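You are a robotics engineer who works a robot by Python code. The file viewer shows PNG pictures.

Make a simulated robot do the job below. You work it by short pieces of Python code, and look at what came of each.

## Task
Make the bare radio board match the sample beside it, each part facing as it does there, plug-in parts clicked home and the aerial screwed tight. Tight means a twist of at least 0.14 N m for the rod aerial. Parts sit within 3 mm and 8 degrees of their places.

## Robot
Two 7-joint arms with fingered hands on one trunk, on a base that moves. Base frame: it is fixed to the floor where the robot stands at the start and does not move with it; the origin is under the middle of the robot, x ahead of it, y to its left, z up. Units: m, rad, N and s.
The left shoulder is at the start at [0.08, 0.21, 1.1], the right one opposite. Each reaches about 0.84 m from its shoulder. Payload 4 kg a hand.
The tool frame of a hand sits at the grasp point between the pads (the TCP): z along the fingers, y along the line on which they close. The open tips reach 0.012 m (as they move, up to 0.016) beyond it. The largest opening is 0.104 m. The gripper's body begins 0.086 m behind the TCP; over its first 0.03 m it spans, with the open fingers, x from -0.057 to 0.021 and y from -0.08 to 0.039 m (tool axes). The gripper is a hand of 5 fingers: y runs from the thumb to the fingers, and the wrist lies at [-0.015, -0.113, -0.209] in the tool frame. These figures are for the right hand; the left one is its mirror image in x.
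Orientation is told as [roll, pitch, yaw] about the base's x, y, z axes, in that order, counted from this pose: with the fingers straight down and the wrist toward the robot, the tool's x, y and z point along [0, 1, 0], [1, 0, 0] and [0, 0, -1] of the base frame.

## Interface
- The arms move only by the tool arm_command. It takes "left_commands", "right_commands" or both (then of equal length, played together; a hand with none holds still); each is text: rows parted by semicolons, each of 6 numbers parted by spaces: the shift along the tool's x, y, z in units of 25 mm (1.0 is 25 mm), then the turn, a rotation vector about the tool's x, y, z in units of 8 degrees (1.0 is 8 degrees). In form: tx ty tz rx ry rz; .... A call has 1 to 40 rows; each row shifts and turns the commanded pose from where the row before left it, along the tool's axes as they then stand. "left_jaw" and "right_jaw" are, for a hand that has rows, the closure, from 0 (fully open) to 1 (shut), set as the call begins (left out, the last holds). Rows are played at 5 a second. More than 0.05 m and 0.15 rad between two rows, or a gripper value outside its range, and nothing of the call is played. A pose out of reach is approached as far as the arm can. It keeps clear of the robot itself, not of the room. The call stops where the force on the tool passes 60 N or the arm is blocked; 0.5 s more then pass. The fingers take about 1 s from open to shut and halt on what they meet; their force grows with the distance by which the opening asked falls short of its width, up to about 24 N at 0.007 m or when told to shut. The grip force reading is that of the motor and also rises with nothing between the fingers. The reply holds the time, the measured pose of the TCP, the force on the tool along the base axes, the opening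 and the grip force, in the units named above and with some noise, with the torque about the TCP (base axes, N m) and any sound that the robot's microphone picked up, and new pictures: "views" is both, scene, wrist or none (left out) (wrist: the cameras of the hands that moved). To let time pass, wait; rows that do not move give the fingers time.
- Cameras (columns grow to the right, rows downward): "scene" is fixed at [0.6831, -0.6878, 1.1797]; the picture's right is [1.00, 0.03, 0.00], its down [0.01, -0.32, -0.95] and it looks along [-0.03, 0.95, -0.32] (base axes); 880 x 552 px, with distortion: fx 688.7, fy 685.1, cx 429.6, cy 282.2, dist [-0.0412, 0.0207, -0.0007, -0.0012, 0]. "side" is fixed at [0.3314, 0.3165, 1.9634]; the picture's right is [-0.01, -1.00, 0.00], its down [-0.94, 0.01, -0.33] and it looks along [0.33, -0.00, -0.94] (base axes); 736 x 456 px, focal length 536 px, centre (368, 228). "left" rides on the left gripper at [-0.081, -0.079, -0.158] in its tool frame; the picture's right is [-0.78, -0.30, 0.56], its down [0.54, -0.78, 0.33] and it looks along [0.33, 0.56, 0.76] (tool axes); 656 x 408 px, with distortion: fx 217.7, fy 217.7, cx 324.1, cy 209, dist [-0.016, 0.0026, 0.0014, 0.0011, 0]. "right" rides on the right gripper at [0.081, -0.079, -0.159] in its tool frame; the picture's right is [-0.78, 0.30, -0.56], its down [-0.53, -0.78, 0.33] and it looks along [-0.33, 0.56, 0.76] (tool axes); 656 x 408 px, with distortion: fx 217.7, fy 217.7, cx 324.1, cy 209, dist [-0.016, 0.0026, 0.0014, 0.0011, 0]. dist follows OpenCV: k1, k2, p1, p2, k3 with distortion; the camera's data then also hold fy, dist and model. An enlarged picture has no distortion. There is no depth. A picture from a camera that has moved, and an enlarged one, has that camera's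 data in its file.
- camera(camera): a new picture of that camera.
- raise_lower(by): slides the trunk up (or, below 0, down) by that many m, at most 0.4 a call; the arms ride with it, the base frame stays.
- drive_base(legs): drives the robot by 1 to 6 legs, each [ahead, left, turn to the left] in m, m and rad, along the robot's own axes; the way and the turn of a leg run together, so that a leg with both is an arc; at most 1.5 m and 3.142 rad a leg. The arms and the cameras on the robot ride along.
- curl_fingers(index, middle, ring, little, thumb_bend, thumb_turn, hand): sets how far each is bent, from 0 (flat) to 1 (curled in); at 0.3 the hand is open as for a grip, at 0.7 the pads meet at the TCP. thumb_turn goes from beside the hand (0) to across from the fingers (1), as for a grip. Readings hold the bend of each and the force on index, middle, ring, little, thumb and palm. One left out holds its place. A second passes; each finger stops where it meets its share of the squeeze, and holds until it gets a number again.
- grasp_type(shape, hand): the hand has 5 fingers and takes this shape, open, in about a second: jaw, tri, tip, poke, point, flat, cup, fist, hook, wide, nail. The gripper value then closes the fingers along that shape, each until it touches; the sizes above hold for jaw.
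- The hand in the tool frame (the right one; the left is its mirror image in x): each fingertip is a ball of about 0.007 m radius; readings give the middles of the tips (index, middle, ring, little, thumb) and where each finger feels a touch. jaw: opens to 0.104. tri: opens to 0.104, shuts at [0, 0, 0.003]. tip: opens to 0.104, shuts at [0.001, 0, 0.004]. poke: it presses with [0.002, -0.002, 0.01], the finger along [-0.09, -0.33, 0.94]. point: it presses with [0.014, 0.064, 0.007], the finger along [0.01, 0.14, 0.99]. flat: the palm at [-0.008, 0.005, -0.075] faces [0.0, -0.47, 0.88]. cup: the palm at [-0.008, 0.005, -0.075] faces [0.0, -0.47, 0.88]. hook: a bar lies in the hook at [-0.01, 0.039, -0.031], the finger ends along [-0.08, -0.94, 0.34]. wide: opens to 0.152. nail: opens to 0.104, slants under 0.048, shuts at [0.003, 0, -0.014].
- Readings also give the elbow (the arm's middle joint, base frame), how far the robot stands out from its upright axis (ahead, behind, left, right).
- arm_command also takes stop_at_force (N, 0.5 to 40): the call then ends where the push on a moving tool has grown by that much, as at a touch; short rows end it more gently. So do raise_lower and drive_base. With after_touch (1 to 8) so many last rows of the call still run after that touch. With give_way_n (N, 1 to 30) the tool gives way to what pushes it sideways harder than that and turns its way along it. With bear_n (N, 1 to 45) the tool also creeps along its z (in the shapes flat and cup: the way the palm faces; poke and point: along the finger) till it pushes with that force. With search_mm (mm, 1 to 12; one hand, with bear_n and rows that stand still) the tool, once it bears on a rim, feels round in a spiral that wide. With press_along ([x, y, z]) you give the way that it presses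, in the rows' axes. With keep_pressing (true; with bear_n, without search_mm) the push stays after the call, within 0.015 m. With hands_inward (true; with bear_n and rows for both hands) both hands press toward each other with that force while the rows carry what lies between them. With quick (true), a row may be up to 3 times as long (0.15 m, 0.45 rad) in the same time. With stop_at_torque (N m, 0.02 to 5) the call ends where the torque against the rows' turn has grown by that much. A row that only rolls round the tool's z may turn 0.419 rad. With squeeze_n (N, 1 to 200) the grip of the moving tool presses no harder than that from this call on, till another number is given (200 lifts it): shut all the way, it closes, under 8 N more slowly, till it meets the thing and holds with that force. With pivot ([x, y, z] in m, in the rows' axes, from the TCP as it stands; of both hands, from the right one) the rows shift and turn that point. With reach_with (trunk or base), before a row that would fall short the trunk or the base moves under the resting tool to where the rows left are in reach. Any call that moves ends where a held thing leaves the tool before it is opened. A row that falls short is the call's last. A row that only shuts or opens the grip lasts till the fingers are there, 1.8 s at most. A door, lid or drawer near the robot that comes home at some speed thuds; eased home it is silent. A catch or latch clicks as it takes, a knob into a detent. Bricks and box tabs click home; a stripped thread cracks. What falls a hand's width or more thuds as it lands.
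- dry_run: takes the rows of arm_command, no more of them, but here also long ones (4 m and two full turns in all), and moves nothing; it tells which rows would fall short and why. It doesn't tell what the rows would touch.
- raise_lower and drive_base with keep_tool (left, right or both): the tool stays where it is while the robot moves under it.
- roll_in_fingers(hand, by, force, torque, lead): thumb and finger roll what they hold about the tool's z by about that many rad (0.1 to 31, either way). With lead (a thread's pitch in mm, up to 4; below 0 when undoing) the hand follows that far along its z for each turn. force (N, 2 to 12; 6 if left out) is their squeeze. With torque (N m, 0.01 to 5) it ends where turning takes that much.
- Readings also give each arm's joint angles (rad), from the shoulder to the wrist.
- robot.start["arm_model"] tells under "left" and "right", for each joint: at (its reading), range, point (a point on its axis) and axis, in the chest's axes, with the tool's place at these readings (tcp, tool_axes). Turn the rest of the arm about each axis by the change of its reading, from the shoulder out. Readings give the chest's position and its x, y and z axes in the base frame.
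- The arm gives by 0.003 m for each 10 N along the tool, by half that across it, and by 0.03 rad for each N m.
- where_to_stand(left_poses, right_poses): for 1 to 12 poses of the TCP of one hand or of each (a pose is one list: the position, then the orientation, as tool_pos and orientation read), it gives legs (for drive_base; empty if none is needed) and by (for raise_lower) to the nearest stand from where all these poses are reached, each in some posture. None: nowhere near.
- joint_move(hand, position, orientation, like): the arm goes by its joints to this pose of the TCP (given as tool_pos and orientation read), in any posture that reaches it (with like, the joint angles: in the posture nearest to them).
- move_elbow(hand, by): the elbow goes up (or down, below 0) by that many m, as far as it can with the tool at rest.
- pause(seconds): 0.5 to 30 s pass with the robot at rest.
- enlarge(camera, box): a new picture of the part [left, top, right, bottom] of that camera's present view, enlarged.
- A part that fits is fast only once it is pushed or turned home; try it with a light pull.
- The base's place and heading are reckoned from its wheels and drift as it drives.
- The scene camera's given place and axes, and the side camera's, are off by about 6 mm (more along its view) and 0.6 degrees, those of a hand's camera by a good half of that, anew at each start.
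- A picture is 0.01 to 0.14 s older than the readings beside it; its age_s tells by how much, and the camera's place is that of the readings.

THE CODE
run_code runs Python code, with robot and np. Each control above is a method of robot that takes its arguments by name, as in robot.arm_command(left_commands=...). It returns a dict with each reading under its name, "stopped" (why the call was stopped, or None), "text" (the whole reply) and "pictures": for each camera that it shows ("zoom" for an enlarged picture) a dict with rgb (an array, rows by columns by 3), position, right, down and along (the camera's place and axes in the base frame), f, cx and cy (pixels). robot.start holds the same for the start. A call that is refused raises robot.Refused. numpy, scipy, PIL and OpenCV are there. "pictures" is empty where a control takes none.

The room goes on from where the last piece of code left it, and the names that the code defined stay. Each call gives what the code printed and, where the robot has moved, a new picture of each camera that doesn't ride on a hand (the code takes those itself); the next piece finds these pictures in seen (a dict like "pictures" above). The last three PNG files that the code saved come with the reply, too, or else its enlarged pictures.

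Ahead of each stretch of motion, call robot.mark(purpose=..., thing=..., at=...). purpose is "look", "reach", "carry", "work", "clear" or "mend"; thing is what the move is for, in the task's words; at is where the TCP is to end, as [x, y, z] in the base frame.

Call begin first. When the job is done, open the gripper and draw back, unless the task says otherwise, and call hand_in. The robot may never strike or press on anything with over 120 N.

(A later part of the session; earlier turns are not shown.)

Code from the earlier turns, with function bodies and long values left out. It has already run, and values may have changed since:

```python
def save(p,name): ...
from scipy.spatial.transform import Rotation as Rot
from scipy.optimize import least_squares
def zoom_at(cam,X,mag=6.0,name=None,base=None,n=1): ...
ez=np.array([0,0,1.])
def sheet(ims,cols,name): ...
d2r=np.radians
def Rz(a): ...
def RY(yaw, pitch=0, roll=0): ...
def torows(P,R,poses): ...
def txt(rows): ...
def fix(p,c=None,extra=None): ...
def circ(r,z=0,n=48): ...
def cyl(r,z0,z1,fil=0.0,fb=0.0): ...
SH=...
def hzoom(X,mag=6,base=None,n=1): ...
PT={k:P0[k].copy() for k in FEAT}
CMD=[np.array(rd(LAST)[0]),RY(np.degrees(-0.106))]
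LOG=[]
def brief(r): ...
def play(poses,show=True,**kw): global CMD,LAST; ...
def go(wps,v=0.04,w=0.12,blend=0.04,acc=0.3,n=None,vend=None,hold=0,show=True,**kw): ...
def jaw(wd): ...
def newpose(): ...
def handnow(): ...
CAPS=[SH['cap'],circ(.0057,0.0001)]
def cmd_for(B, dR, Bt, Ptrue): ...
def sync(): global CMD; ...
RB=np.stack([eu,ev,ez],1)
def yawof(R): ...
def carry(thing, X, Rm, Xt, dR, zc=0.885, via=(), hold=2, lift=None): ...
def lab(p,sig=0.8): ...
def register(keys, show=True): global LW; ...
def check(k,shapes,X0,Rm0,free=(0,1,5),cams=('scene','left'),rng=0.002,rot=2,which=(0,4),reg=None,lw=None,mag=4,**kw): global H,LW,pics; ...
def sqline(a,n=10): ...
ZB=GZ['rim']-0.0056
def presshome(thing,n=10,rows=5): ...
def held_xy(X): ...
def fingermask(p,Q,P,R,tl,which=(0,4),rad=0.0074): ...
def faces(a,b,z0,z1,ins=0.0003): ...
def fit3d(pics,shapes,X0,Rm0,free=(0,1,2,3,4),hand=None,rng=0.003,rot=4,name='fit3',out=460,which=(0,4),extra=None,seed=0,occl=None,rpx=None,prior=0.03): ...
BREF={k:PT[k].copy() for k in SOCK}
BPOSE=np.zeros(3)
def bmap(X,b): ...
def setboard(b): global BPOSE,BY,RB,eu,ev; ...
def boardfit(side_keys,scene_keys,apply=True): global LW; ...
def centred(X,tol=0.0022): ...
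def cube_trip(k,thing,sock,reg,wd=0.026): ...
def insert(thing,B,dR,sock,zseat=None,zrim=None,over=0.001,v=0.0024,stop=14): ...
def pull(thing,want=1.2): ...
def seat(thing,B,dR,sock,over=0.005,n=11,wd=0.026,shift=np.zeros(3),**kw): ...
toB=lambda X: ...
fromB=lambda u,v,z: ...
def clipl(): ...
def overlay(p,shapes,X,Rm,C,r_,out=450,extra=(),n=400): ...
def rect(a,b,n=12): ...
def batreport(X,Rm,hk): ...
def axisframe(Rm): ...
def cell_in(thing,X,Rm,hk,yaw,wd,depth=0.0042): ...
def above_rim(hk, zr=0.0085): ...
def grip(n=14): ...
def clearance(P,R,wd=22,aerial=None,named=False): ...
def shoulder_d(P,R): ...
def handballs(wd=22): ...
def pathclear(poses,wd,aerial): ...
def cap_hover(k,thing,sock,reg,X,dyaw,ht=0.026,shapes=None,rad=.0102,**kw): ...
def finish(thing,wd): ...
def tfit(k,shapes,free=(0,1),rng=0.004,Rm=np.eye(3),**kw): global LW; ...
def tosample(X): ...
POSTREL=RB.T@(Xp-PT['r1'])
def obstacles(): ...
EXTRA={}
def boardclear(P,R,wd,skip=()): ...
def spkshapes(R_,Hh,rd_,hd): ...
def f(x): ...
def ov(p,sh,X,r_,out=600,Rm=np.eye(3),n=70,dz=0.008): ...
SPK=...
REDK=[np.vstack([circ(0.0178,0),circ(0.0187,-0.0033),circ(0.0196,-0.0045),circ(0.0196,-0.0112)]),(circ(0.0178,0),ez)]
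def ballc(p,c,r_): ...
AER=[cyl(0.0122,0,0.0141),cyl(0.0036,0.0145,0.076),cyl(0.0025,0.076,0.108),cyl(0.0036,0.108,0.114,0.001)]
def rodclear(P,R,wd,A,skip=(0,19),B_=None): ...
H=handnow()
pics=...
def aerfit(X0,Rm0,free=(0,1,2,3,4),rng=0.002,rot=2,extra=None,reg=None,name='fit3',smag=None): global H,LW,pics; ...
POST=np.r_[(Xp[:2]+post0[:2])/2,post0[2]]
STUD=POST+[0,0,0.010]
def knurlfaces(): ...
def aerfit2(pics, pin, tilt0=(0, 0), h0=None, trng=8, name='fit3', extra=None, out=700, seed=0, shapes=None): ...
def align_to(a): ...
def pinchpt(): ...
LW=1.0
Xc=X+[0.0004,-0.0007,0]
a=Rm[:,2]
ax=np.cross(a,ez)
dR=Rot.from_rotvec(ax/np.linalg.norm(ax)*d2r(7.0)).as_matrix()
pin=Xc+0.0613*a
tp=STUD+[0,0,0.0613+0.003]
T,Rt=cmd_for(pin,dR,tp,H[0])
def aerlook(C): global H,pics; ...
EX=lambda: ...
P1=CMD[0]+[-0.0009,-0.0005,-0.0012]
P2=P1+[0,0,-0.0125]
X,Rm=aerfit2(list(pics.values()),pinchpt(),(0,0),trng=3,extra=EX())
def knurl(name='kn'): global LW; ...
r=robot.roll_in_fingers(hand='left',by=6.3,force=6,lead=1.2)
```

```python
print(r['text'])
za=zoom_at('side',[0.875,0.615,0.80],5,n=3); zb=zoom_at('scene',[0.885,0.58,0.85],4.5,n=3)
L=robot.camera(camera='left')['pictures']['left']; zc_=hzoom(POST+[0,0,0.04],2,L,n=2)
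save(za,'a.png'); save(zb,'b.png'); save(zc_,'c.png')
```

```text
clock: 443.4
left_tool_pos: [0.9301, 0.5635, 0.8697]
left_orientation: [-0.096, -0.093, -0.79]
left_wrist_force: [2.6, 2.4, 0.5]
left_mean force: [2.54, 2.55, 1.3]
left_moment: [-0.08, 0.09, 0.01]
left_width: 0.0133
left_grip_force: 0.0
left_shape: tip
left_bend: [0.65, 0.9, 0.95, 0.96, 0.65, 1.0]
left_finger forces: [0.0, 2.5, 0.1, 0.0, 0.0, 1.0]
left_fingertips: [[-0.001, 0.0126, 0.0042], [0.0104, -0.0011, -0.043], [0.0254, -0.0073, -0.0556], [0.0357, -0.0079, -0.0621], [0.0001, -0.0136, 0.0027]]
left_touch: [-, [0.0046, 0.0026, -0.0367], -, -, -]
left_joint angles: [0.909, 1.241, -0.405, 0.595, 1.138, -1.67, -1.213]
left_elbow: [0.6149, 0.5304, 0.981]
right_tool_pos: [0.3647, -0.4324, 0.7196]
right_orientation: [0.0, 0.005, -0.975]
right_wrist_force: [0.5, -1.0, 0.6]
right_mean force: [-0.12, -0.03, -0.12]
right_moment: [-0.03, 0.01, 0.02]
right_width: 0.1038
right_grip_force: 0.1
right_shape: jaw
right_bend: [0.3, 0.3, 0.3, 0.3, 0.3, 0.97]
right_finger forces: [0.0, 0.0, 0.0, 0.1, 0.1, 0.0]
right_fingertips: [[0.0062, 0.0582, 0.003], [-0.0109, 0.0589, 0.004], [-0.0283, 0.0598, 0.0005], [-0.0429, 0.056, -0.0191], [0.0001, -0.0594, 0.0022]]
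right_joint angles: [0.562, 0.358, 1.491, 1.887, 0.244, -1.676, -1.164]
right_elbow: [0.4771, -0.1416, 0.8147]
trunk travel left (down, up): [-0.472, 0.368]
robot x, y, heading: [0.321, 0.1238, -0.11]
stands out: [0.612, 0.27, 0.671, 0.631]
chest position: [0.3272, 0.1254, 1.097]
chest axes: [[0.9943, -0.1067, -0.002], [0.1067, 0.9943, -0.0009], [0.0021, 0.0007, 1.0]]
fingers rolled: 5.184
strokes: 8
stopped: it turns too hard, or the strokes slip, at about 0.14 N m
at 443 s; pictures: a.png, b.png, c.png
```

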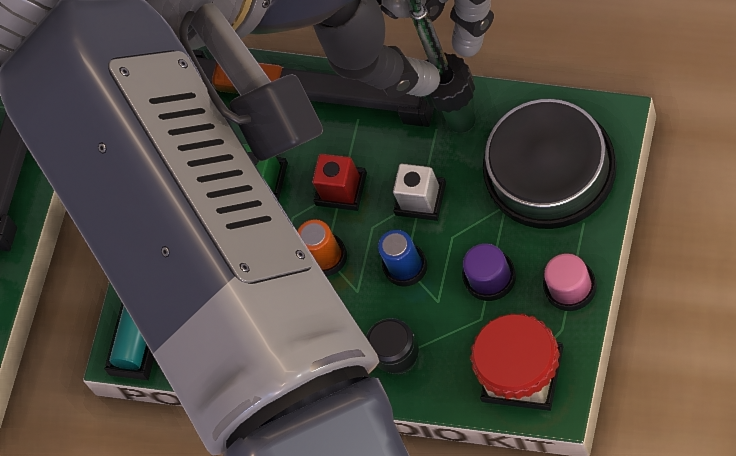

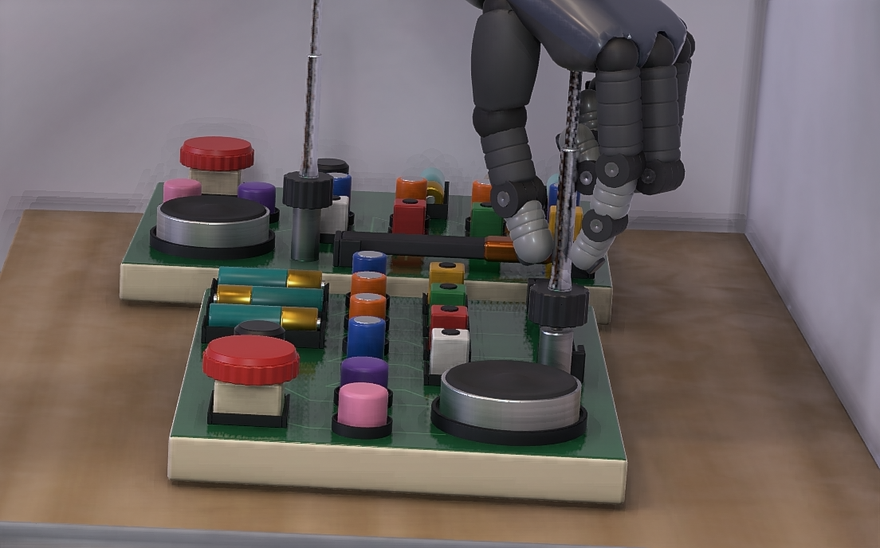

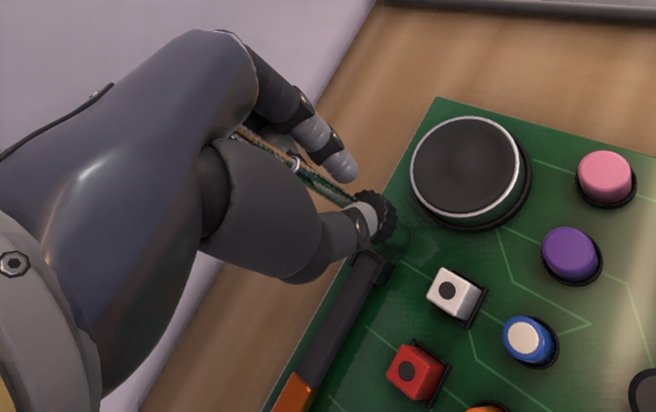

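```python
print(BPOSE)
ps_=fix(zoom_at('side',[0.87,0.575,0.81],6,n=4,base=fix(robot.start['pictures']['side'])))
pc2=fix(zoom_at('scene',[0.87,0.56,0.82],6,n=4,base=fix(robot.start['pictures']['scene'])))
ob={}
for nm,sock,shp,h,lw_ in (('pink','r6',[SH['can']],0.0183,.3),('purple','r5',[SH['can']],0.0183,.3),('blue','r4',CAPS,0.0256,.3),('redk','tun',REDK,0.0302,.3),('spk','spkS',SPK,0.020,1.)):
    LW=lw_; X0=np.r_[PT[sock][:2]+[-0.005,-0.001],ZB+h]
    Xf,_=fit3d([ps_],shp,X0,np.eye(3),free=(0,1),rng=0.005,name=None); ob[sock]=Xf; print(nm,np.round((Xf-PT[sock])[:2]*1000,2))
LW=1.0
```

```text
[-0.0004 -0.0001  0.0033]
pink [-6.4  -1.94]
purple [-5.13 -2.01]
blue [-3.92 -2.21]
redk [-5.94 -0.28]
spk [-6.5  -4.22]
at 443 s; pictures: 1544_zoom.png, 1545_zoom.png, 1546_zoom.png
```

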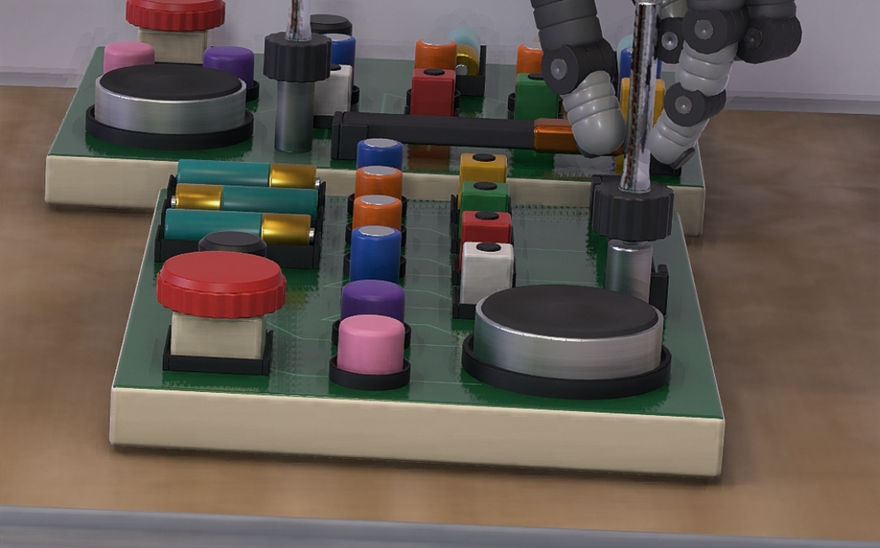

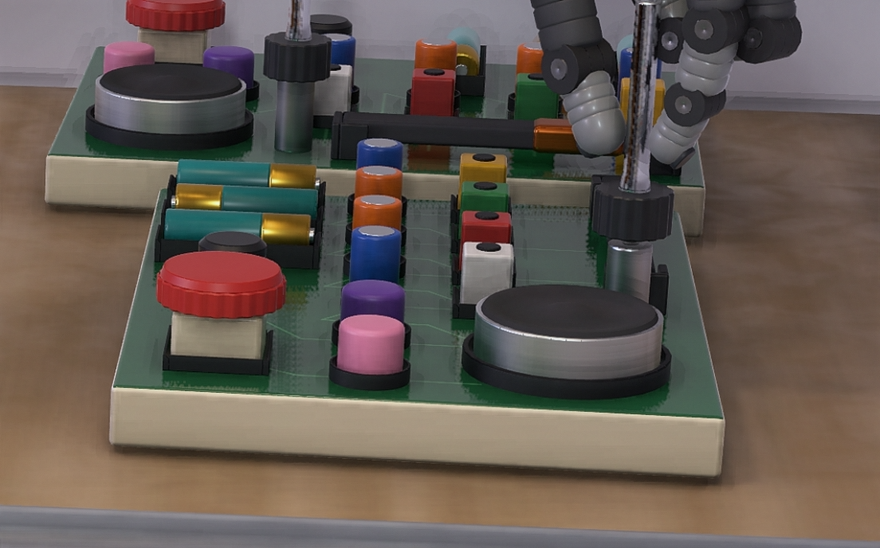

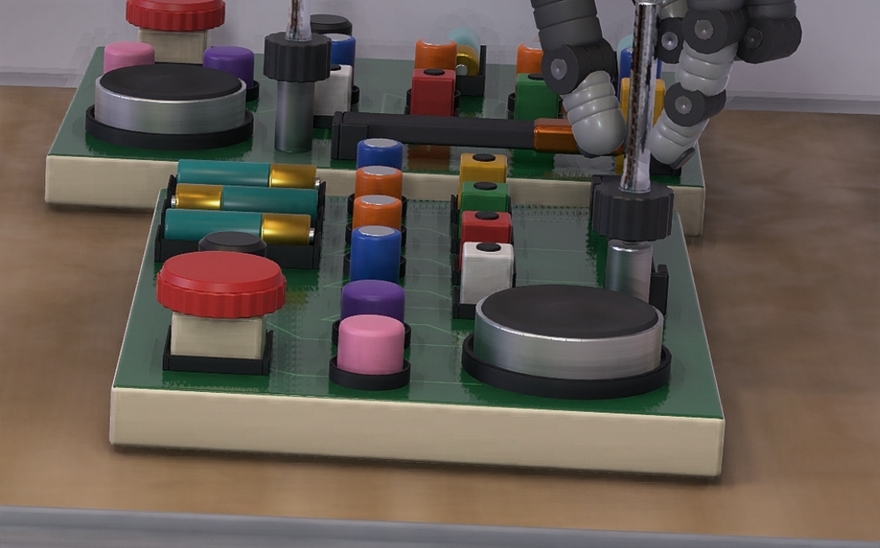

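```python
def setfrom(ob):
    o=least_squares(lambda b:np.concatenate([(bmap(BREF[q],b)-v)[:2] for q,v in ob.items()]),BPOSE,x_scale=0.001,loss='soft_l1',f_scale=0.0004)
    setboard(o.x); print('board',np.round(o.x[:2]*1000,2),round(np.degrees(o.x[2]),2),'res',np.round(o.fun*1000,2))
    global POST,STUD
    POST=PT['r1']+RB@POSTREL; STUD=POST+[0,0,0.01]; EXTRA['spk']=(*PT['spkS'][:2],0.029,ZB+0.020); EXTRA['redk']=(*PT['tun'][:2],0.02,ZB+0.0302); print('post',POST)
POSTREL=RB.T@(POST-PT['r1'])
setfrom(ob)
pk1=knurl('kn1')
H=handnow()
pics={'scene':zoom_at('scene',POST+[0,0,0.052],6,n=4,base=fix(robot.start['pictures']['scene'])),'side':zoom_at('side',POST+[0,0,0.04],6,n=4,base=fix(robot.start['pictures']['side'])),'left':hzoom(POST+[0,0,0.04],2.4,n=3)}
X0=POST+[0,0,0.0034]
sheet([ov(p,AER+[cyl(0.007,-0.0318,-0.0034)],X0,0.06,650,dz=-0.04,n=60) for p in pics.values()],3,'tilt')
print('rod in tool: bottom',np.round(H[1].T@(X0-H[0])*1000,1),'pinch level',np.round(H[1].T@(X0+[0,0,0.031]-H[0])*1000,1),'top',np.round(H[1].T@(X0+[0,0,0.114]-H[0])*1000,1),(H[0]-CMD[0])*1000)
```

```text
board [-3.66 -2.68] -1.86 res [-0.25  0.03 -0.14 -0.07  0.11 -0.03 -0.02 -0.02  0.34  0.09]
post [0.9316 0.5663 0.8302]
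gap to post top (mm) 3.81 dx -0.48
rod in tool: bottom [ 6.8 -5.2 34.9] pinch level [ 3.9 -2.4  4.2] top [ -4.    5.2 -78.1] [ 0.8034  0.2039 -0.1276]
at 443 s; pictures: kn1.png, tilt.png
```

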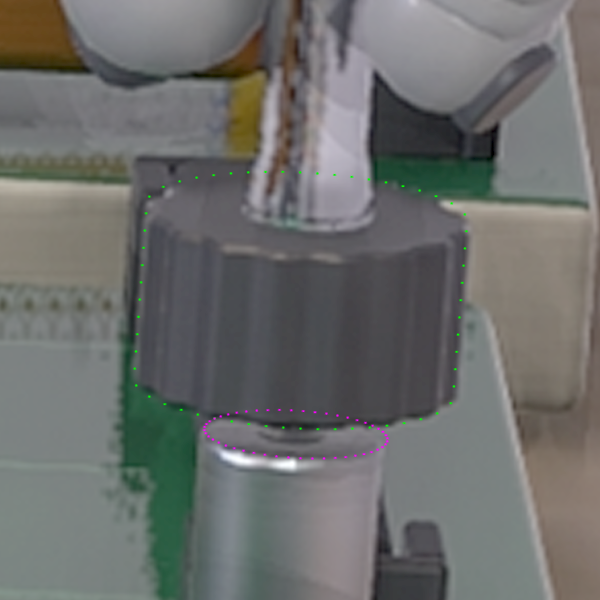

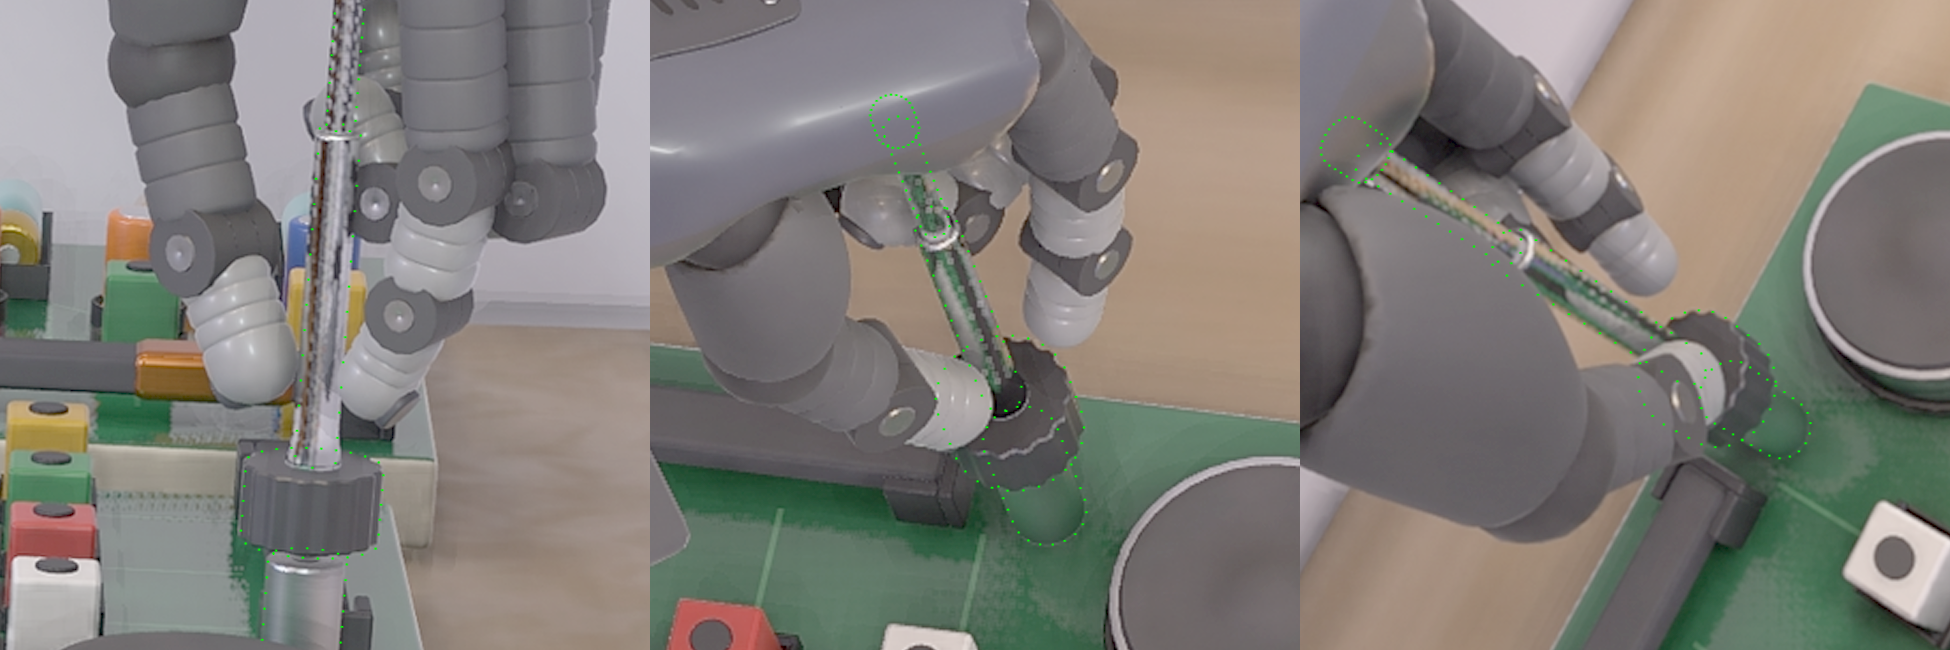

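```python
GAP=0.0038
def kpose(yaw,roll=26,h=0.007,gap=None,pitch=0,off=(-0.0003,-0.0010,0.0035),ax=None):
    R=RY(yaw,pitch,roll); A=(POST if ax is None else ax)+[0,0,(GAP if gap is None else gap)+h]; return A-R@np.array(off),R
A0=POST+[0,0,GAP]
for roll in (20,23,26,30):
    P,R=kpose(40,roll); print(roll,rodclear(P,R,34,A0,skip=(0,1,19,20)),rodclear(P,R,34,A0,skip=()))
SA=np.array([0.849,0.793,0.8303])
for yaw in range(-50,171,20):
    P,R=kpose(yaw,gap=0); print(yaw,'wall',clearance(P,R,34)[0],'sample aerial',rodclear(P,R,34,SA,skip=())[0],'d',shoulder_d(P,R),boardclear(P,R,34,skip=('post','stud')))
seq=[(CMD[0]+[0.003,0.003,0.005],CMD[1])]+[kpose(y,min(26,8+(y+45)*0.4),h=0.03) for y in range(-35,0,10)]+[kpose(y) for y in range(5,176,10)]
d=robot.dry_run(left_commands=txt(torows(*CMD,seq))); print(len(seq),d['text'][:900])
print({j:(np.round(v['range'],2) if isinstance(v,dict) and 'range' in v else None) for j,v in (robot.start['arm_model']['left'].items() if isinstance(robot.start['arm_model']['left'],dict) else enumerate(robot.start['arm_model']['left']))})
print(str(robot.start['arm_model']['left'])[:1500])
```

```text
20 (9.4, [-9.0, 10.0, -89.0, 14.0]) (4.0, [0.0, -25.0, 3.0, 8.0])
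23 (11.2, [9.0, 9.0, -28.0, 8.0]) (4.0, [0.0, -25.0, 3.0, 8.0])
26 (12.4, [9.0, 9.0, -28.0, 8.0]) (4.0, [0.0, -25.0, 3.0, 8.0])
30 (12.5, [9.0, 9.0, -28.0, 8.0]) (4.0, [0.0, -25.0, 3.0, 8.0])
-50 wall 52.6 sample aerial 87.5 d 0.658 {'sq4': 12.0, 'spk': 18.2, 'sq3': 25.3}
-30 wall 72.1 sample aerial 63.9 d 0.613 {'sq4': 8.6, 'spk': 24.6, 'sq3': 28.1}
-10 wall 87.5 sample aerial 75.4 d 0.561 {'sq4': 8.7, 'spk': 18.0, 'sq3': 33.4}
10 wall 91.8 sample aerial 114.0 d 0.508 {'spk': 12.0, 'sq4': 12.4, 'sq3': 32.3}
30 wall 100.6 sample aerial 140.7 d 0.46 {'spk': 8.6, 'sq4': 18.8, 'sq3': 27.4}
50 wall 112.9 sample aerial 144.4 d 0.427 {'spk': 8.0, 'sq3': 24.2, 'sq4': 26.3}
70 wall 124.1 sample aerial 162.4 d 0.416 {'spk': 8.0, 'r3': 24.5, 'sq3': 25.3}
90 wall 108.2 sample aerial 180.5 d 0.429 {'spk': 8.5, 'r4': 20.8, 'sq4': 25.8}
110 wall 82.3 sample aerial 180.8 d 0.464 {'spk': 11.7, 'sq4': 17.9, 'sq3': 23.5}
130 wall 60.8 sample aerial 187.0 d 0.512 {'sq4': 11.4, 'spk': 17.5, 'sq3': 23.5}
150 wall 30.0 sample aerial 197.6 d 0.566 {'sq4': 7.9, 'spk': 24.2, 'sq3': 28.4}
170 wall -15.5 sample aerial 207.9 d 0.617 {'sq4': 8.3, 'spk': 17.8, 'sq3': 35.0}
23 left hand would fall short: row 23 (row 23: joint 4 at its end (1 is at the shoulder); short by 0.002 m and 0.175 rad; no clear posture reaches the last pose from here; it does with the base 0.1 m ahead and 0.0 to the left; it does with the tool turned by [-0.035, -0.471, -0.227] rad about the base axes; with reach_with the robot looks for a place from which the rows are in reach)
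left fingertips at the last pose, as now bent (base frame): [[0.918, 0.569, 0.842], [0.93, 0.539, 0.879], [0.934, 0.518, 0.884], [0.934, 0.505, 0.885], [0.945, 0.565, 0.842]]
{'at': None, 'range': None, 'point': None, 'axis': None, 'slides': None, 'tcp': None, 'tool_axes': None}
{'at': [1.14511, 1.23342, -0.56898, 1.93156, 1.14633, -2.01324, 0.30735], 'range': [[-1.8675, 1.8675], [-1.15192, 2.16421], [-2.56563, 2.56563], [0.03491, 2.56563], [-2.86234, 2.86234], [-2.00713, 2.00713], [-3.00197, 3.00197]], 'point': [[0.0773, 0.2081, 0.0706], [0.0775, 0.2083, 0.0006], [0.1126, 0.2857, -0.029], [0.1825, 0.4656, -0.1139], [0.212, 0.4229, -0.0307], [0.2991, 0.3668, 0.145], [0.3414, 0.3669, 0.0892]], 'axis': [[-0.0023, -0.0016, 1.0], [0.9108, -0.4129, 0.0014], [-0.3904, -0.86, 0.3287], [0.6949, -0.5094, -0.5076], [-0.4273, 0.2753, -0.8612], [-0.241, -0.9527, -0.185], [-0.6046, -0.0018, 0.7965]], 'slides': [False, False, False, False, False, False, False], 'tcp': [0.4133, 0.3522, -0.0639], 'tool_axes': [[0.0, 1.0, 0.0022], [1.0, 0.0, 0.0035], [0.0035, 0.0022, -1.0]]}
at 443 s; pictures: scene, side
```

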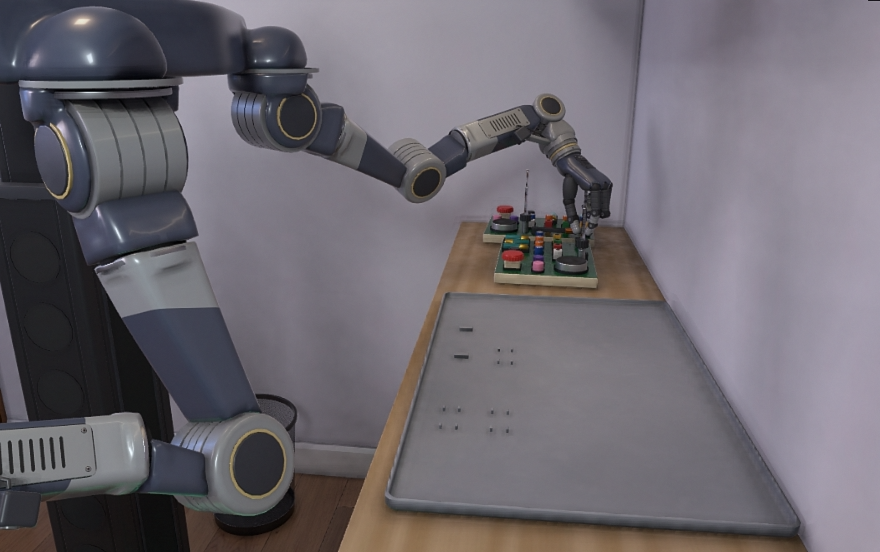

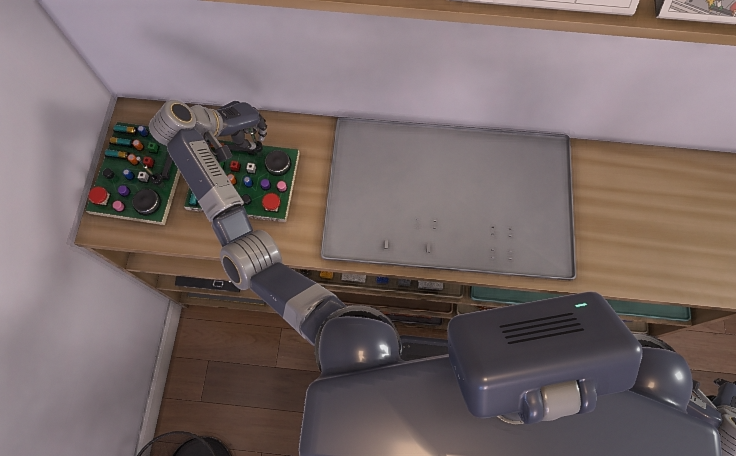

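```python
ROLL=24; PIT=2.0; Y0=130; Y1=-10; WD_=0.034
def ramp(n,a=3,b=4):
    kk=np.arange(n); sp=np.minimum(1,np.minimum((kk+1)/(a+0.5),(n-kk)/(b+0.5))); return np.cumsum(sp)/sp.sum()
def smooth(t): t=np.clip(t,0,1); return t*t*(3-2*t)
first=kpose(-45.3,7.0,h=0.036,pitch=4.5)
poses=[((CMD[0]+first[0])/2,Rot.from_rotvec(0.5*Rot.from_matrix(first[1]@CMD[1].T).as_rotvec()).as_matrix()@CMD[1]),first]
for s in ramp(27,3,4):
    y=-45.3+(Y0+45.3)*s
    poses.append(kpose(y,min(ROLL,7+0.40*(y+45.3)),h=0.036-0.029*smooth((y-0)/120),pitch=4.5+(PIT-4.5)*smooth((y+45)/60)))
poses+=[poses[-1]]*2
rows=np.array(torows(*CMD,poses)); print(np.abs(np.linalg.norm(rows[:,3:],axis=1)*d2r(8)).max(),np.round((first[0]-CMD[0])*1000,1))
print([rodclear(p,q,34,A0,skip=())[0] for p,q in poses]); print(min(clearance(p,q,34)[0] for p,q in poses),min(list(boardclear(p,q,34,skip=('post','stud')).values())[0] for p,q in poses))
d=robot.dry_run(left_commands=txt(rows))['text']; print(d[:100])
```

```text
0.13553638272794513 [2.9 4.  4.1]
[-0.6, 1.5, 1.5, 1.8, 2.8, 4.9, 7.7, 9.7, 11.0, 11.2, 11.2, 11.2, 11.2, 11.2, 10.3, 8.5, 6.9, 5.5, 4.5, 4.0, 4.0, 4.0, 4.0, 4.0, 4.0, 4.0, 4.0, 4.0, 4.0, 4.0, 4.0]
51.4 14.4
every row is in reach
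left fingertips at the last pose, as now bent (base frame): [[0.924, 0.578, 0.
at 443 s; pictures: scene, side
```

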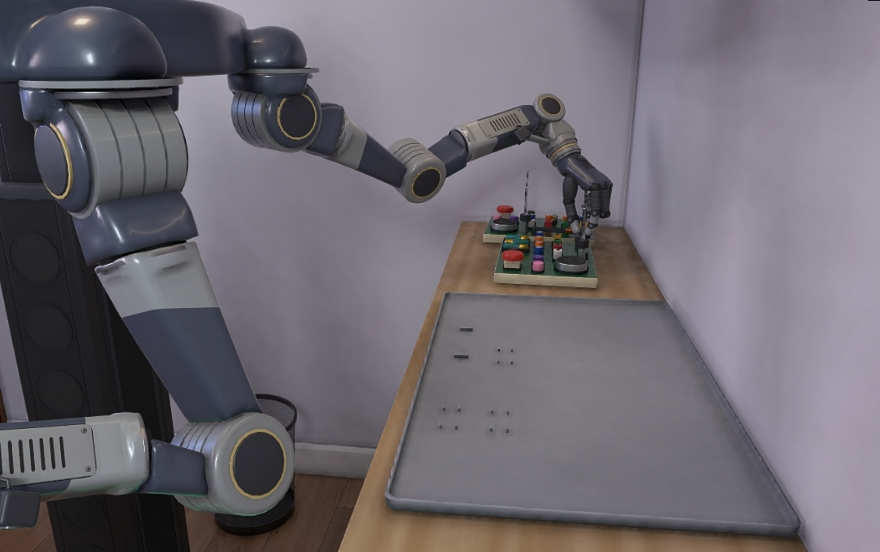

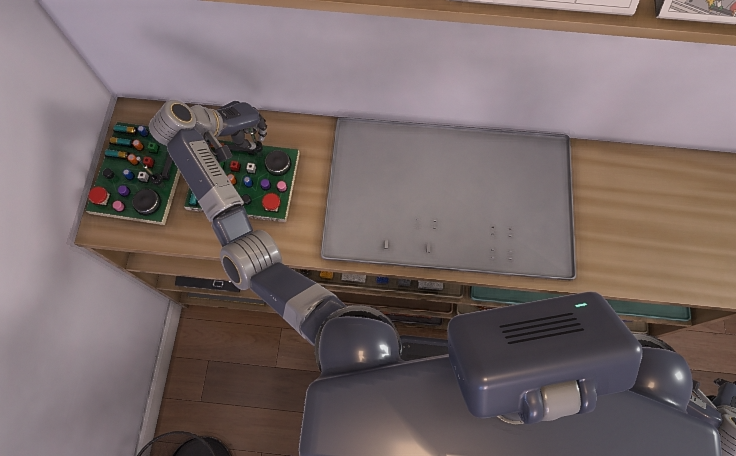

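```python
WD_=0.036
first=kpose(-45.3,7.5,h=0.040,pitch=4.5)
poses=[((CMD[0]+first[0])/2,Rot.from_rotvec(0.5*Rot.from_matrix(first[1]@CMD[1].T).as_rotvec()).as_matrix()@CMD[1]),first]
for s in ramp(27,3,4):
    y=-45.3+(Y0+45.3)*s
    poses.append(kpose(y,min(ROLL,7.5+0.40*(y+45.3)),h=0.040-0.033*smooth((y-0)/125),pitch=4.5+(PIT-4.5)*smooth((y+45)/60)))
poses+=[poses[-1]]*2
print([rodclear(p,q,36,A0,skip=())[0] for p,q in poses])
d=robot.dry_run(left_commands=txt(torows(*CMD,poses)))['text']; assert d.startswith('every row')
robot.mark(purpose='mend',thing='rod aerial',at=list(poses[-1][0]))
r=play(poses,left_jaw=jaw(WD_))
def kcheck(name='fit3'):
    global H,pics,LW
    H=handnow(); A=POST+[0,0,GAP]; LW=1.0
    pics={'scene':zoom_at('scene',A+[0,0,0.02],6,n=3,base=fix(robot.start['pictures']['scene'])),'left':hzoom(A+[0,0,0.015],3,n=3)}
    sheet([ov(p,AER[:2]+[cyl(0.007,-0.028-GAP,-GAP)],A,0.035,600,dz=-0.012,n=50) for p in pics.values()],2,name)
    print('knurl middle in tool',np.round(H[1].T@(A+[0,0,0.007]-H[0])*1000,1),'hand-cmd',np.round((H[0]-CMD[0])*1000,1))
kcheck()
```

```text
[0.4, 3.4, 3.8, 4.6, 5.8, 7.2, 8.6, 9.9, 11.1, 11.2, 11.2, 11.2, 11.2, 11.2, 11.2, 11.2, 9.6, 7.8, 6.3, 5.4, 5.0, 5.0, 5.0, 5.0, 5.0, 5.0, 5.0, 5.0, 5.0, 5.0, 5.0]
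t 449.8 stop None P [0.9308 0.5649 0.8438] rpy [-23.95  -2.35 129.89] dP [ 1.  -1.  -0.3] F [0.0, 0.4, -0.4] M [0.01, -0.02, 0.02] w 0.0365 g 0.0 ff [0.0, 0.0, 0.0, 0.1, 0.0, 0.0] idx [0.0002 0.0251 0.0042] th [-0.0002 -0.0254  0.0029] elb [0.65, 0.4087, 0.916] q [0.44, 0.986, -0.367, 0.946, -0.515, -1.929, 2.091] {'left_mean force': [-0.11, -0.06, 0.01], "left joints allow a turn about the tool's z of": [5.061, -1.047]}
knurl middle in tool [ 0.1 -1.   2.6] hand-cmd [ 0.5  0.5 -0.6]
at 450 s; pictures: scene, side, fit3.png
```

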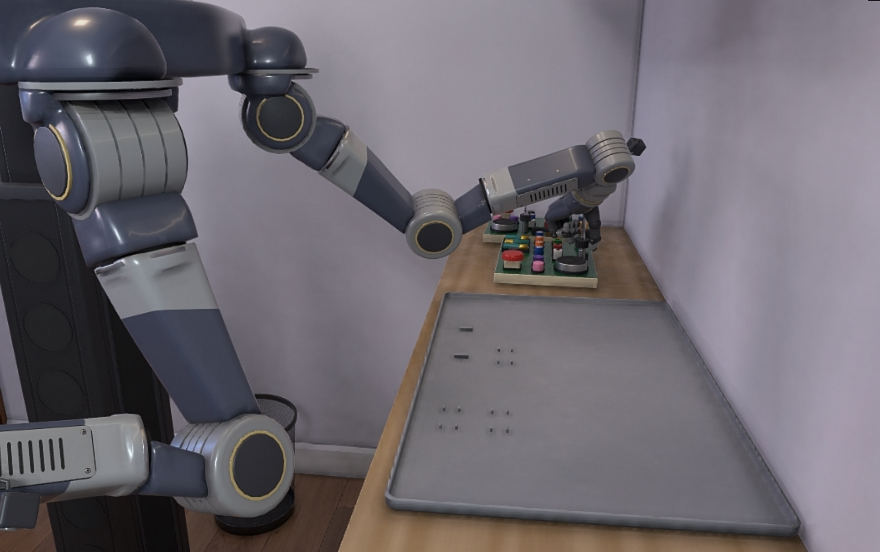

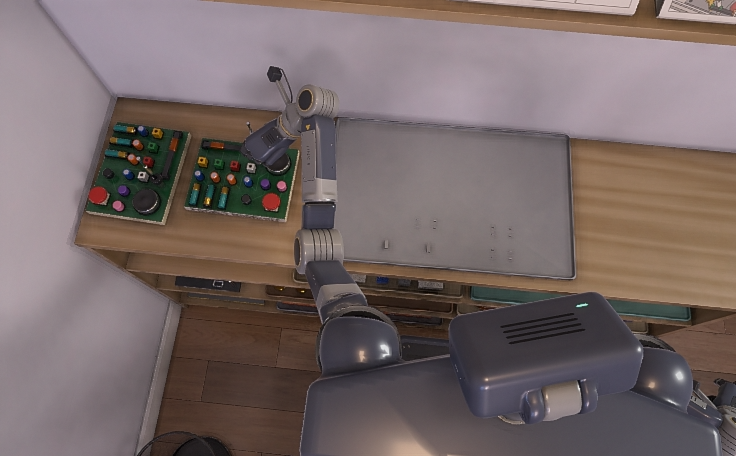

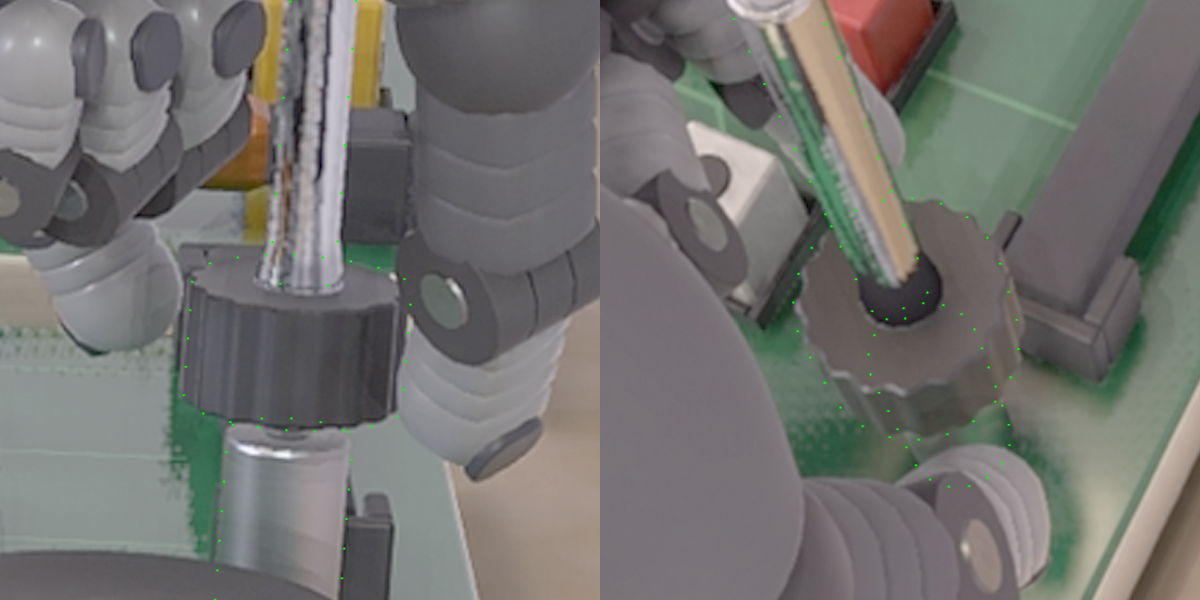

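```python
LEAD=0.0012
def stroke(y0,y1,torque,step=7.6,lead=None,**kw):
    # clockwise turn of the held knurl about the post's axis, from the commanded pose
    lead=LEAD if lead is None else lead; n=int(np.ceil(abs(y1-y0)/step))+2; P0,R0_=CMD; ps=[]
    for s in ramp(n,1.5,2):
        a=d2r((y1-y0)*s); Q=Rz(a); ps.append((np.r_[POST[:2],0]+Q@(P0-np.r_[POST[:2],0])+[0,0,lead*a/(2*np.pi)],Q@R0_))
    rows=np.array(torows(*CMD,ps)); assert np.linalg.norm(rows[:,3:],axis=1).max()*d2r(8)<0.15
    d=robot.dry_run(left_commands=txt(rows))['text']; assert d.startswith('every row'),d
    robot.mark(purpose='work',thing='rod aerial',at=list(ps[-1][0]))
    r=play(ps,stop_at_torque=torque,**kw)
    if r['stopped']: print(sync())
    return r
robot.mark(purpose='work',thing='rod aerial',at=list(CMD[0]))
r=grip(12)
r=stroke(Y0,Y1,0.12)
pk=knurl('kn1'); kcheck()
```

```text
t 451.7 stop None P [0.9304 0.5672 0.8433] rpy [-23.95  -2.35 129.89] dP [ 0.6  1.3 -0.8] F [-0.6, 0.9, 0.5] M [0.01, 0.0, 0.03] w 0.0198 g 11.6 ff [11.6, 0.0, 0.0, 0.0, 10.4, 0.0] idx [0.0003 0.0157 0.004 ] th [-0.0001 -0.0189  0.0034] elb [0.65, 0.4087, 0.916] q [0.44, 0.986, -0.367, 0.946, -0.515, -1.927, 2.089] {'left_mean force': [-0.28, 0.32, 0.07], 'left_touch': [[-0.0005, 0.0108, 0.0044], None, None, None, [-0.0004, -0.0132, 0.003]], "left joints allow a turn about the tool's z of": [5.061, -1.047]}
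t 456.3 stop None P [0.9326 0.5676 0.8433] rpy [-24.18  -2.23 -10.08] dP [-0.2 -0.2 -0.3] F [-1.4, 0.1, -0.8] M [0.01, 0.01, 0.01] w 0.0192 g 12.6 ff [10.9, 0.1, 0.0, 0.0, 12.5, 0.1] idx [-0.0002  0.0145  0.0041] th [-0.0013 -0.0196  0.0029] elb [0.5885, 0.5266, 0.9468] q [0.967, 1.1, -0.375, 0.721, 1.086, -1.506, -0.593] {'left_touch': [[-0.0008, 0.0107, 0.0039], None, None, None, [-0.0003, -0.0143, 0.0027]], "left joints allow a turn about the tool's z of": [0.349, -2.094]}
gap to post top (mm) 3.48 dx -0.32
knurl middle in tool [-0.9 -1.7  3. ] hand-cmd [ 0.8  0.2 -0.3]
at 456 s; pictures: scene, side, kn1.png, fit3.png
```

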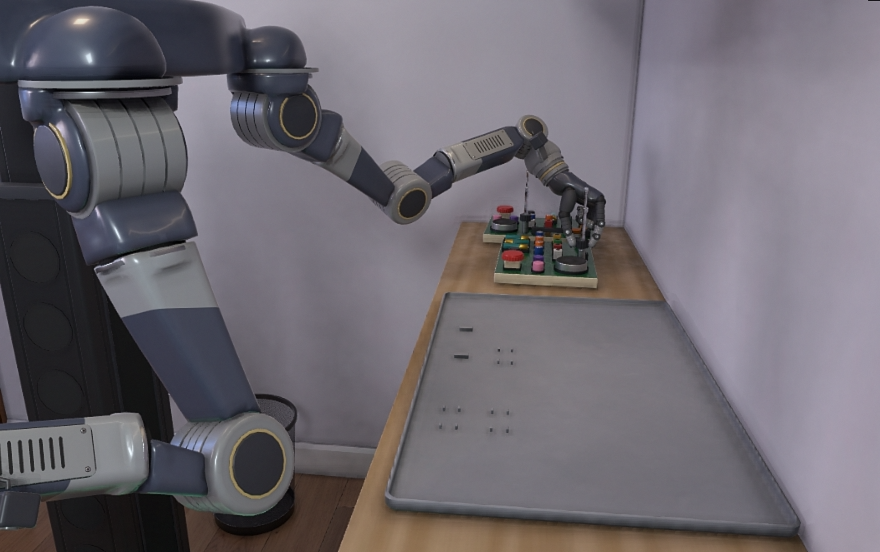

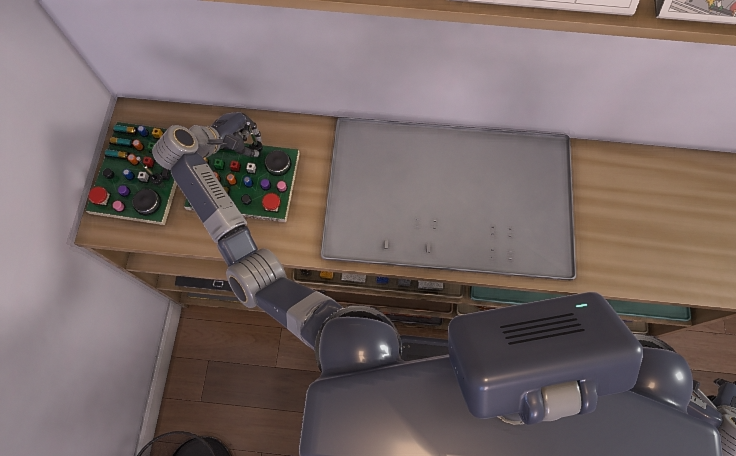

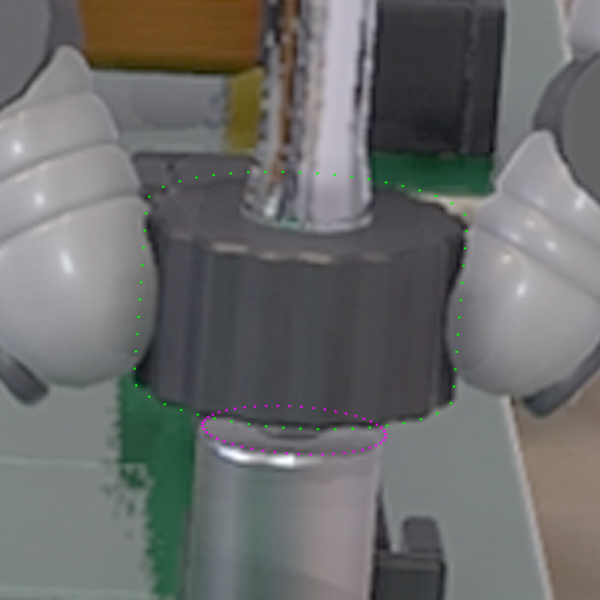

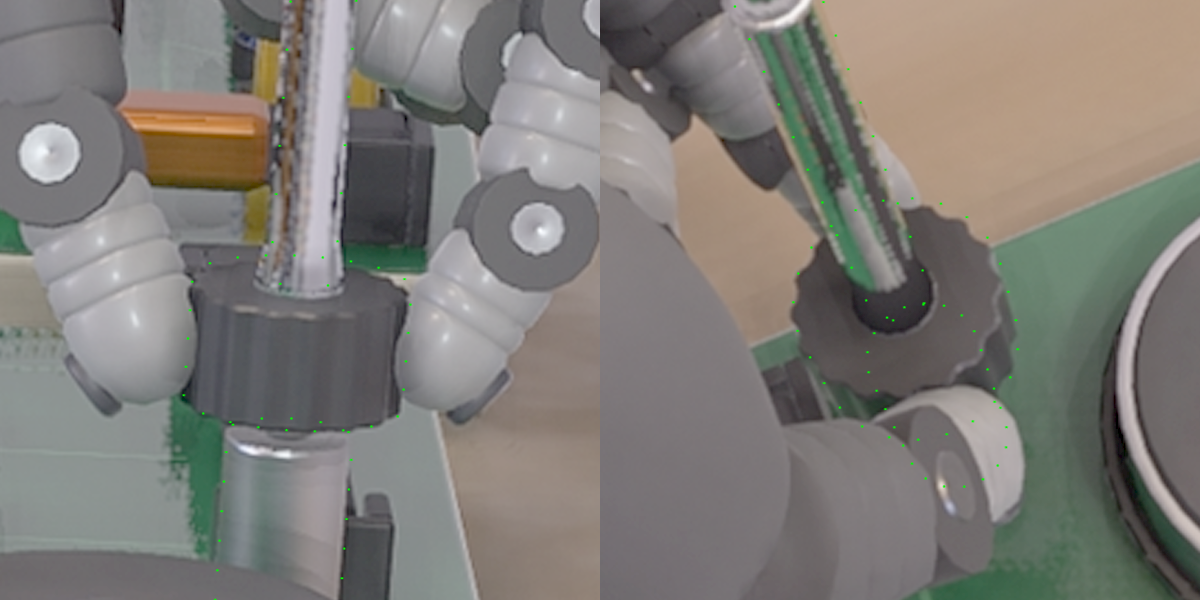

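```python
LEAD=0.001; Y0=138; Y1=-22; WD_=0.035
def yawnow(): return float(np.degrees(np.arctan2(*( (CMD[1]@[0,1,0])[[1,0]] ))))
def swingback(y1):
    y0=yawnow(); n=int(np.ceil(abs(y1-y0)/8.2))+2; e=CMD[0]-kpose(y0,ROLL,pitch=PIT)[0]
    ps=[]
    for s in ramp(n,1.5,2):
        P,R=kpose(y0+(y1-y0)*s,ROLL,pitch=PIT); ps.append((P+e*(1-min(1,3*s)),R))
    rows=np.array(torows(*CMD,ps)); assert np.linalg.norm(rows[:,3:],axis=1).max()*d2r(8)<0.15
    d=robot.dry_run(left_commands=txt(rows))['text']; assert d.startswith('every row'),d
    robot.mark(purpose='reach',thing='rod aerial',at=list(ps[-1][0]))
    return play(ps,left_jaw=jaw(WD_))
def gripstroke(y1,torque,sq=12,step=8.0):
    y0=yawnow(); n=int(np.ceil(abs(y1-y0)/step))+2; P0,R0_=CMD; ps=[(P0,R0_)]*3; c=np.r_[POST[:2],0]
    for s in ramp(n,1.5,2):
        a=d2r((y1-y0)*s); Q=Rz(a); ps.append((c+Q@(P0-c)+[0,0,LEAD*a/(2*np.pi)],Q@R0_))
    rows=np.array(torows(*CMD,ps)); assert np.linalg.norm(rows[:,3:],axis=1).max()*d2r(8)<0.15
    d=robot.dry_run(left_commands=txt(rows))['text']; assert d.startswith('every row'),d
    robot.mark(purpose='work',thing='rod aerial',at=list(ps[-1][0]))
    r=play(ps,stop_at_torque=torque,left_jaw=1.0,squeeze_n=sq)
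    if r['stopped']: print(sync())
    return r
def gapnow(name='kn1'):
    global LW
    p=fix(zoom_at('scene',POST+[0,0,0.012],6,n=4,base=fix(robot.start['pictures']['scene']))); LW=1.0
    Xk,_=fit3d([p],[AER[0]],POST+[0,0,GAP],np.eye(3),free=(0,2),rng=0.001,rpx=0.024,name=name,out=500,extra=[circ(0.007)+POST],hand=handnow())
    print('gap',round((Xk[2]-POST[2])*1000,2),'dx',round((Xk[0]-POST[0])*1000,2)); return Xk-POST
GAP=0.0034; print(yawnow(),clearance(*kpose(Y0,ROLL,pitch=PIT),36),shoulder_d(*kpose(Y1,ROLL,pitch=PIT)))
for i in range(2):
    r=swingback(Y0); assert not r['stopped']
    r=gripstroke(Y1,0.12)
    GAP-=LEAD*(Y0-Y1)/360; g=gapnow()
    if r['stopped'] or r.get('heard') or abs(g[0])>0.0015: break
```

```text
-9.99999999999999 [np.float64(44.8)] 0.583
t 461.5 stop None P [0.9312 0.5676 0.8419] rpy [-23.95  -2.01 138.2 ] dP [ 1.4  2.  -1.8] F [0.3, 0.0, -0.6] M [0.02, -0.03, -0.01] w 0.0354 g 0.1 ff [0.0, 0.0, 0.0, 0.1, 0.0, 0.1] idx [0.0005 0.0249 0.0045] th [-0.0004 -0.0261  0.0035] elb [0.6648, 0.4063, 0.9346] q [0.405, 1.061, -0.342, 0.789, -0.506, -1.96, 2.231] {"left joints allow a turn about the tool's z of": [5.236, -0.873]}
t 467.7 stop None P [0.9335 0.5673 0.8423] rpy [-24.18  -2.35 -22.06] dP [ 0.4 -0.2 -0.9] F [-3.1, -7.0, 2.4] M [-0.01, 0.07, 0.07] w 0.0189 g 11.6 ff [11.5, 0.0, 0.0, 0.0, 12.9, 0.1] idx [0.0001 0.0151 0.0037] th [-0.0017 -0.0193  0.0023] elb [0.6148, 0.5293, 0.9853] q [0.904, 1.253, -0.382, 0.403, 1.154, -1.569, -0.876] {'left_touch': [[-0.0009, 0.0105, 0.0038], None, None, None, [-0.001, -0.0147, 0.0023]], "left joints allow a turn about the tool's z of": [0.175, -2.269]}
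gap 2.95 dx -0.3
t 473.3 stop None P [0.9312 0.5678 0.8418] rpy [-24.18  -2.06 137.91] dP [ 1.4  2.2 -1.4] F [0.8, 0.2, -0.5] M [-0.01, -0.01, 0.03] w 0.0343 g 0.1 ff [0.0, 0.0, 0.0, 0.0, 0.1, 0.1] idx [-0.0005  0.025   0.004 ] th [ 0.0008 -0.0254  0.0031] elb [0.6663, 0.4074, 0.9333] q [0.407, 1.058, -0.347, 0.796, -0.503, -1.958, 2.232] {"left joints allow a turn about the tool's z of": [5.236, -0.873]}
t 479.6 stop None P [0.9334 0.5674 0.842 ] rpy [-24.12  -1.95 -22.29] dP [ 0.3 -0.1 -0.8] F [-4.1, -5.7, 1.3] M [-0.02, 0.04, 0.05] w 0.0175 g 11.9 ff [11.0, 0.0, 0.0, 0.1, 12.1, 0.0] idx [-0.0005  0.0151  0.0046] th [-0.0011 -0.0196  0.0028] elb [0.6136, 0.5298, 0.9875] q [0.902, 1.258, -0.393, 0.396, 1.155, -1.571, -0.874] {'left_touch': [[-0.001, 0.0106, 0.0043], None, None, None, [-0.0008, -0.0135, 0.0026]], "left joints allow a turn about the tool's z of": [0.175, -2.269]}
gap 2.58 dx -0.31
at 480 s; pictures: scene, side, kn1.png
```

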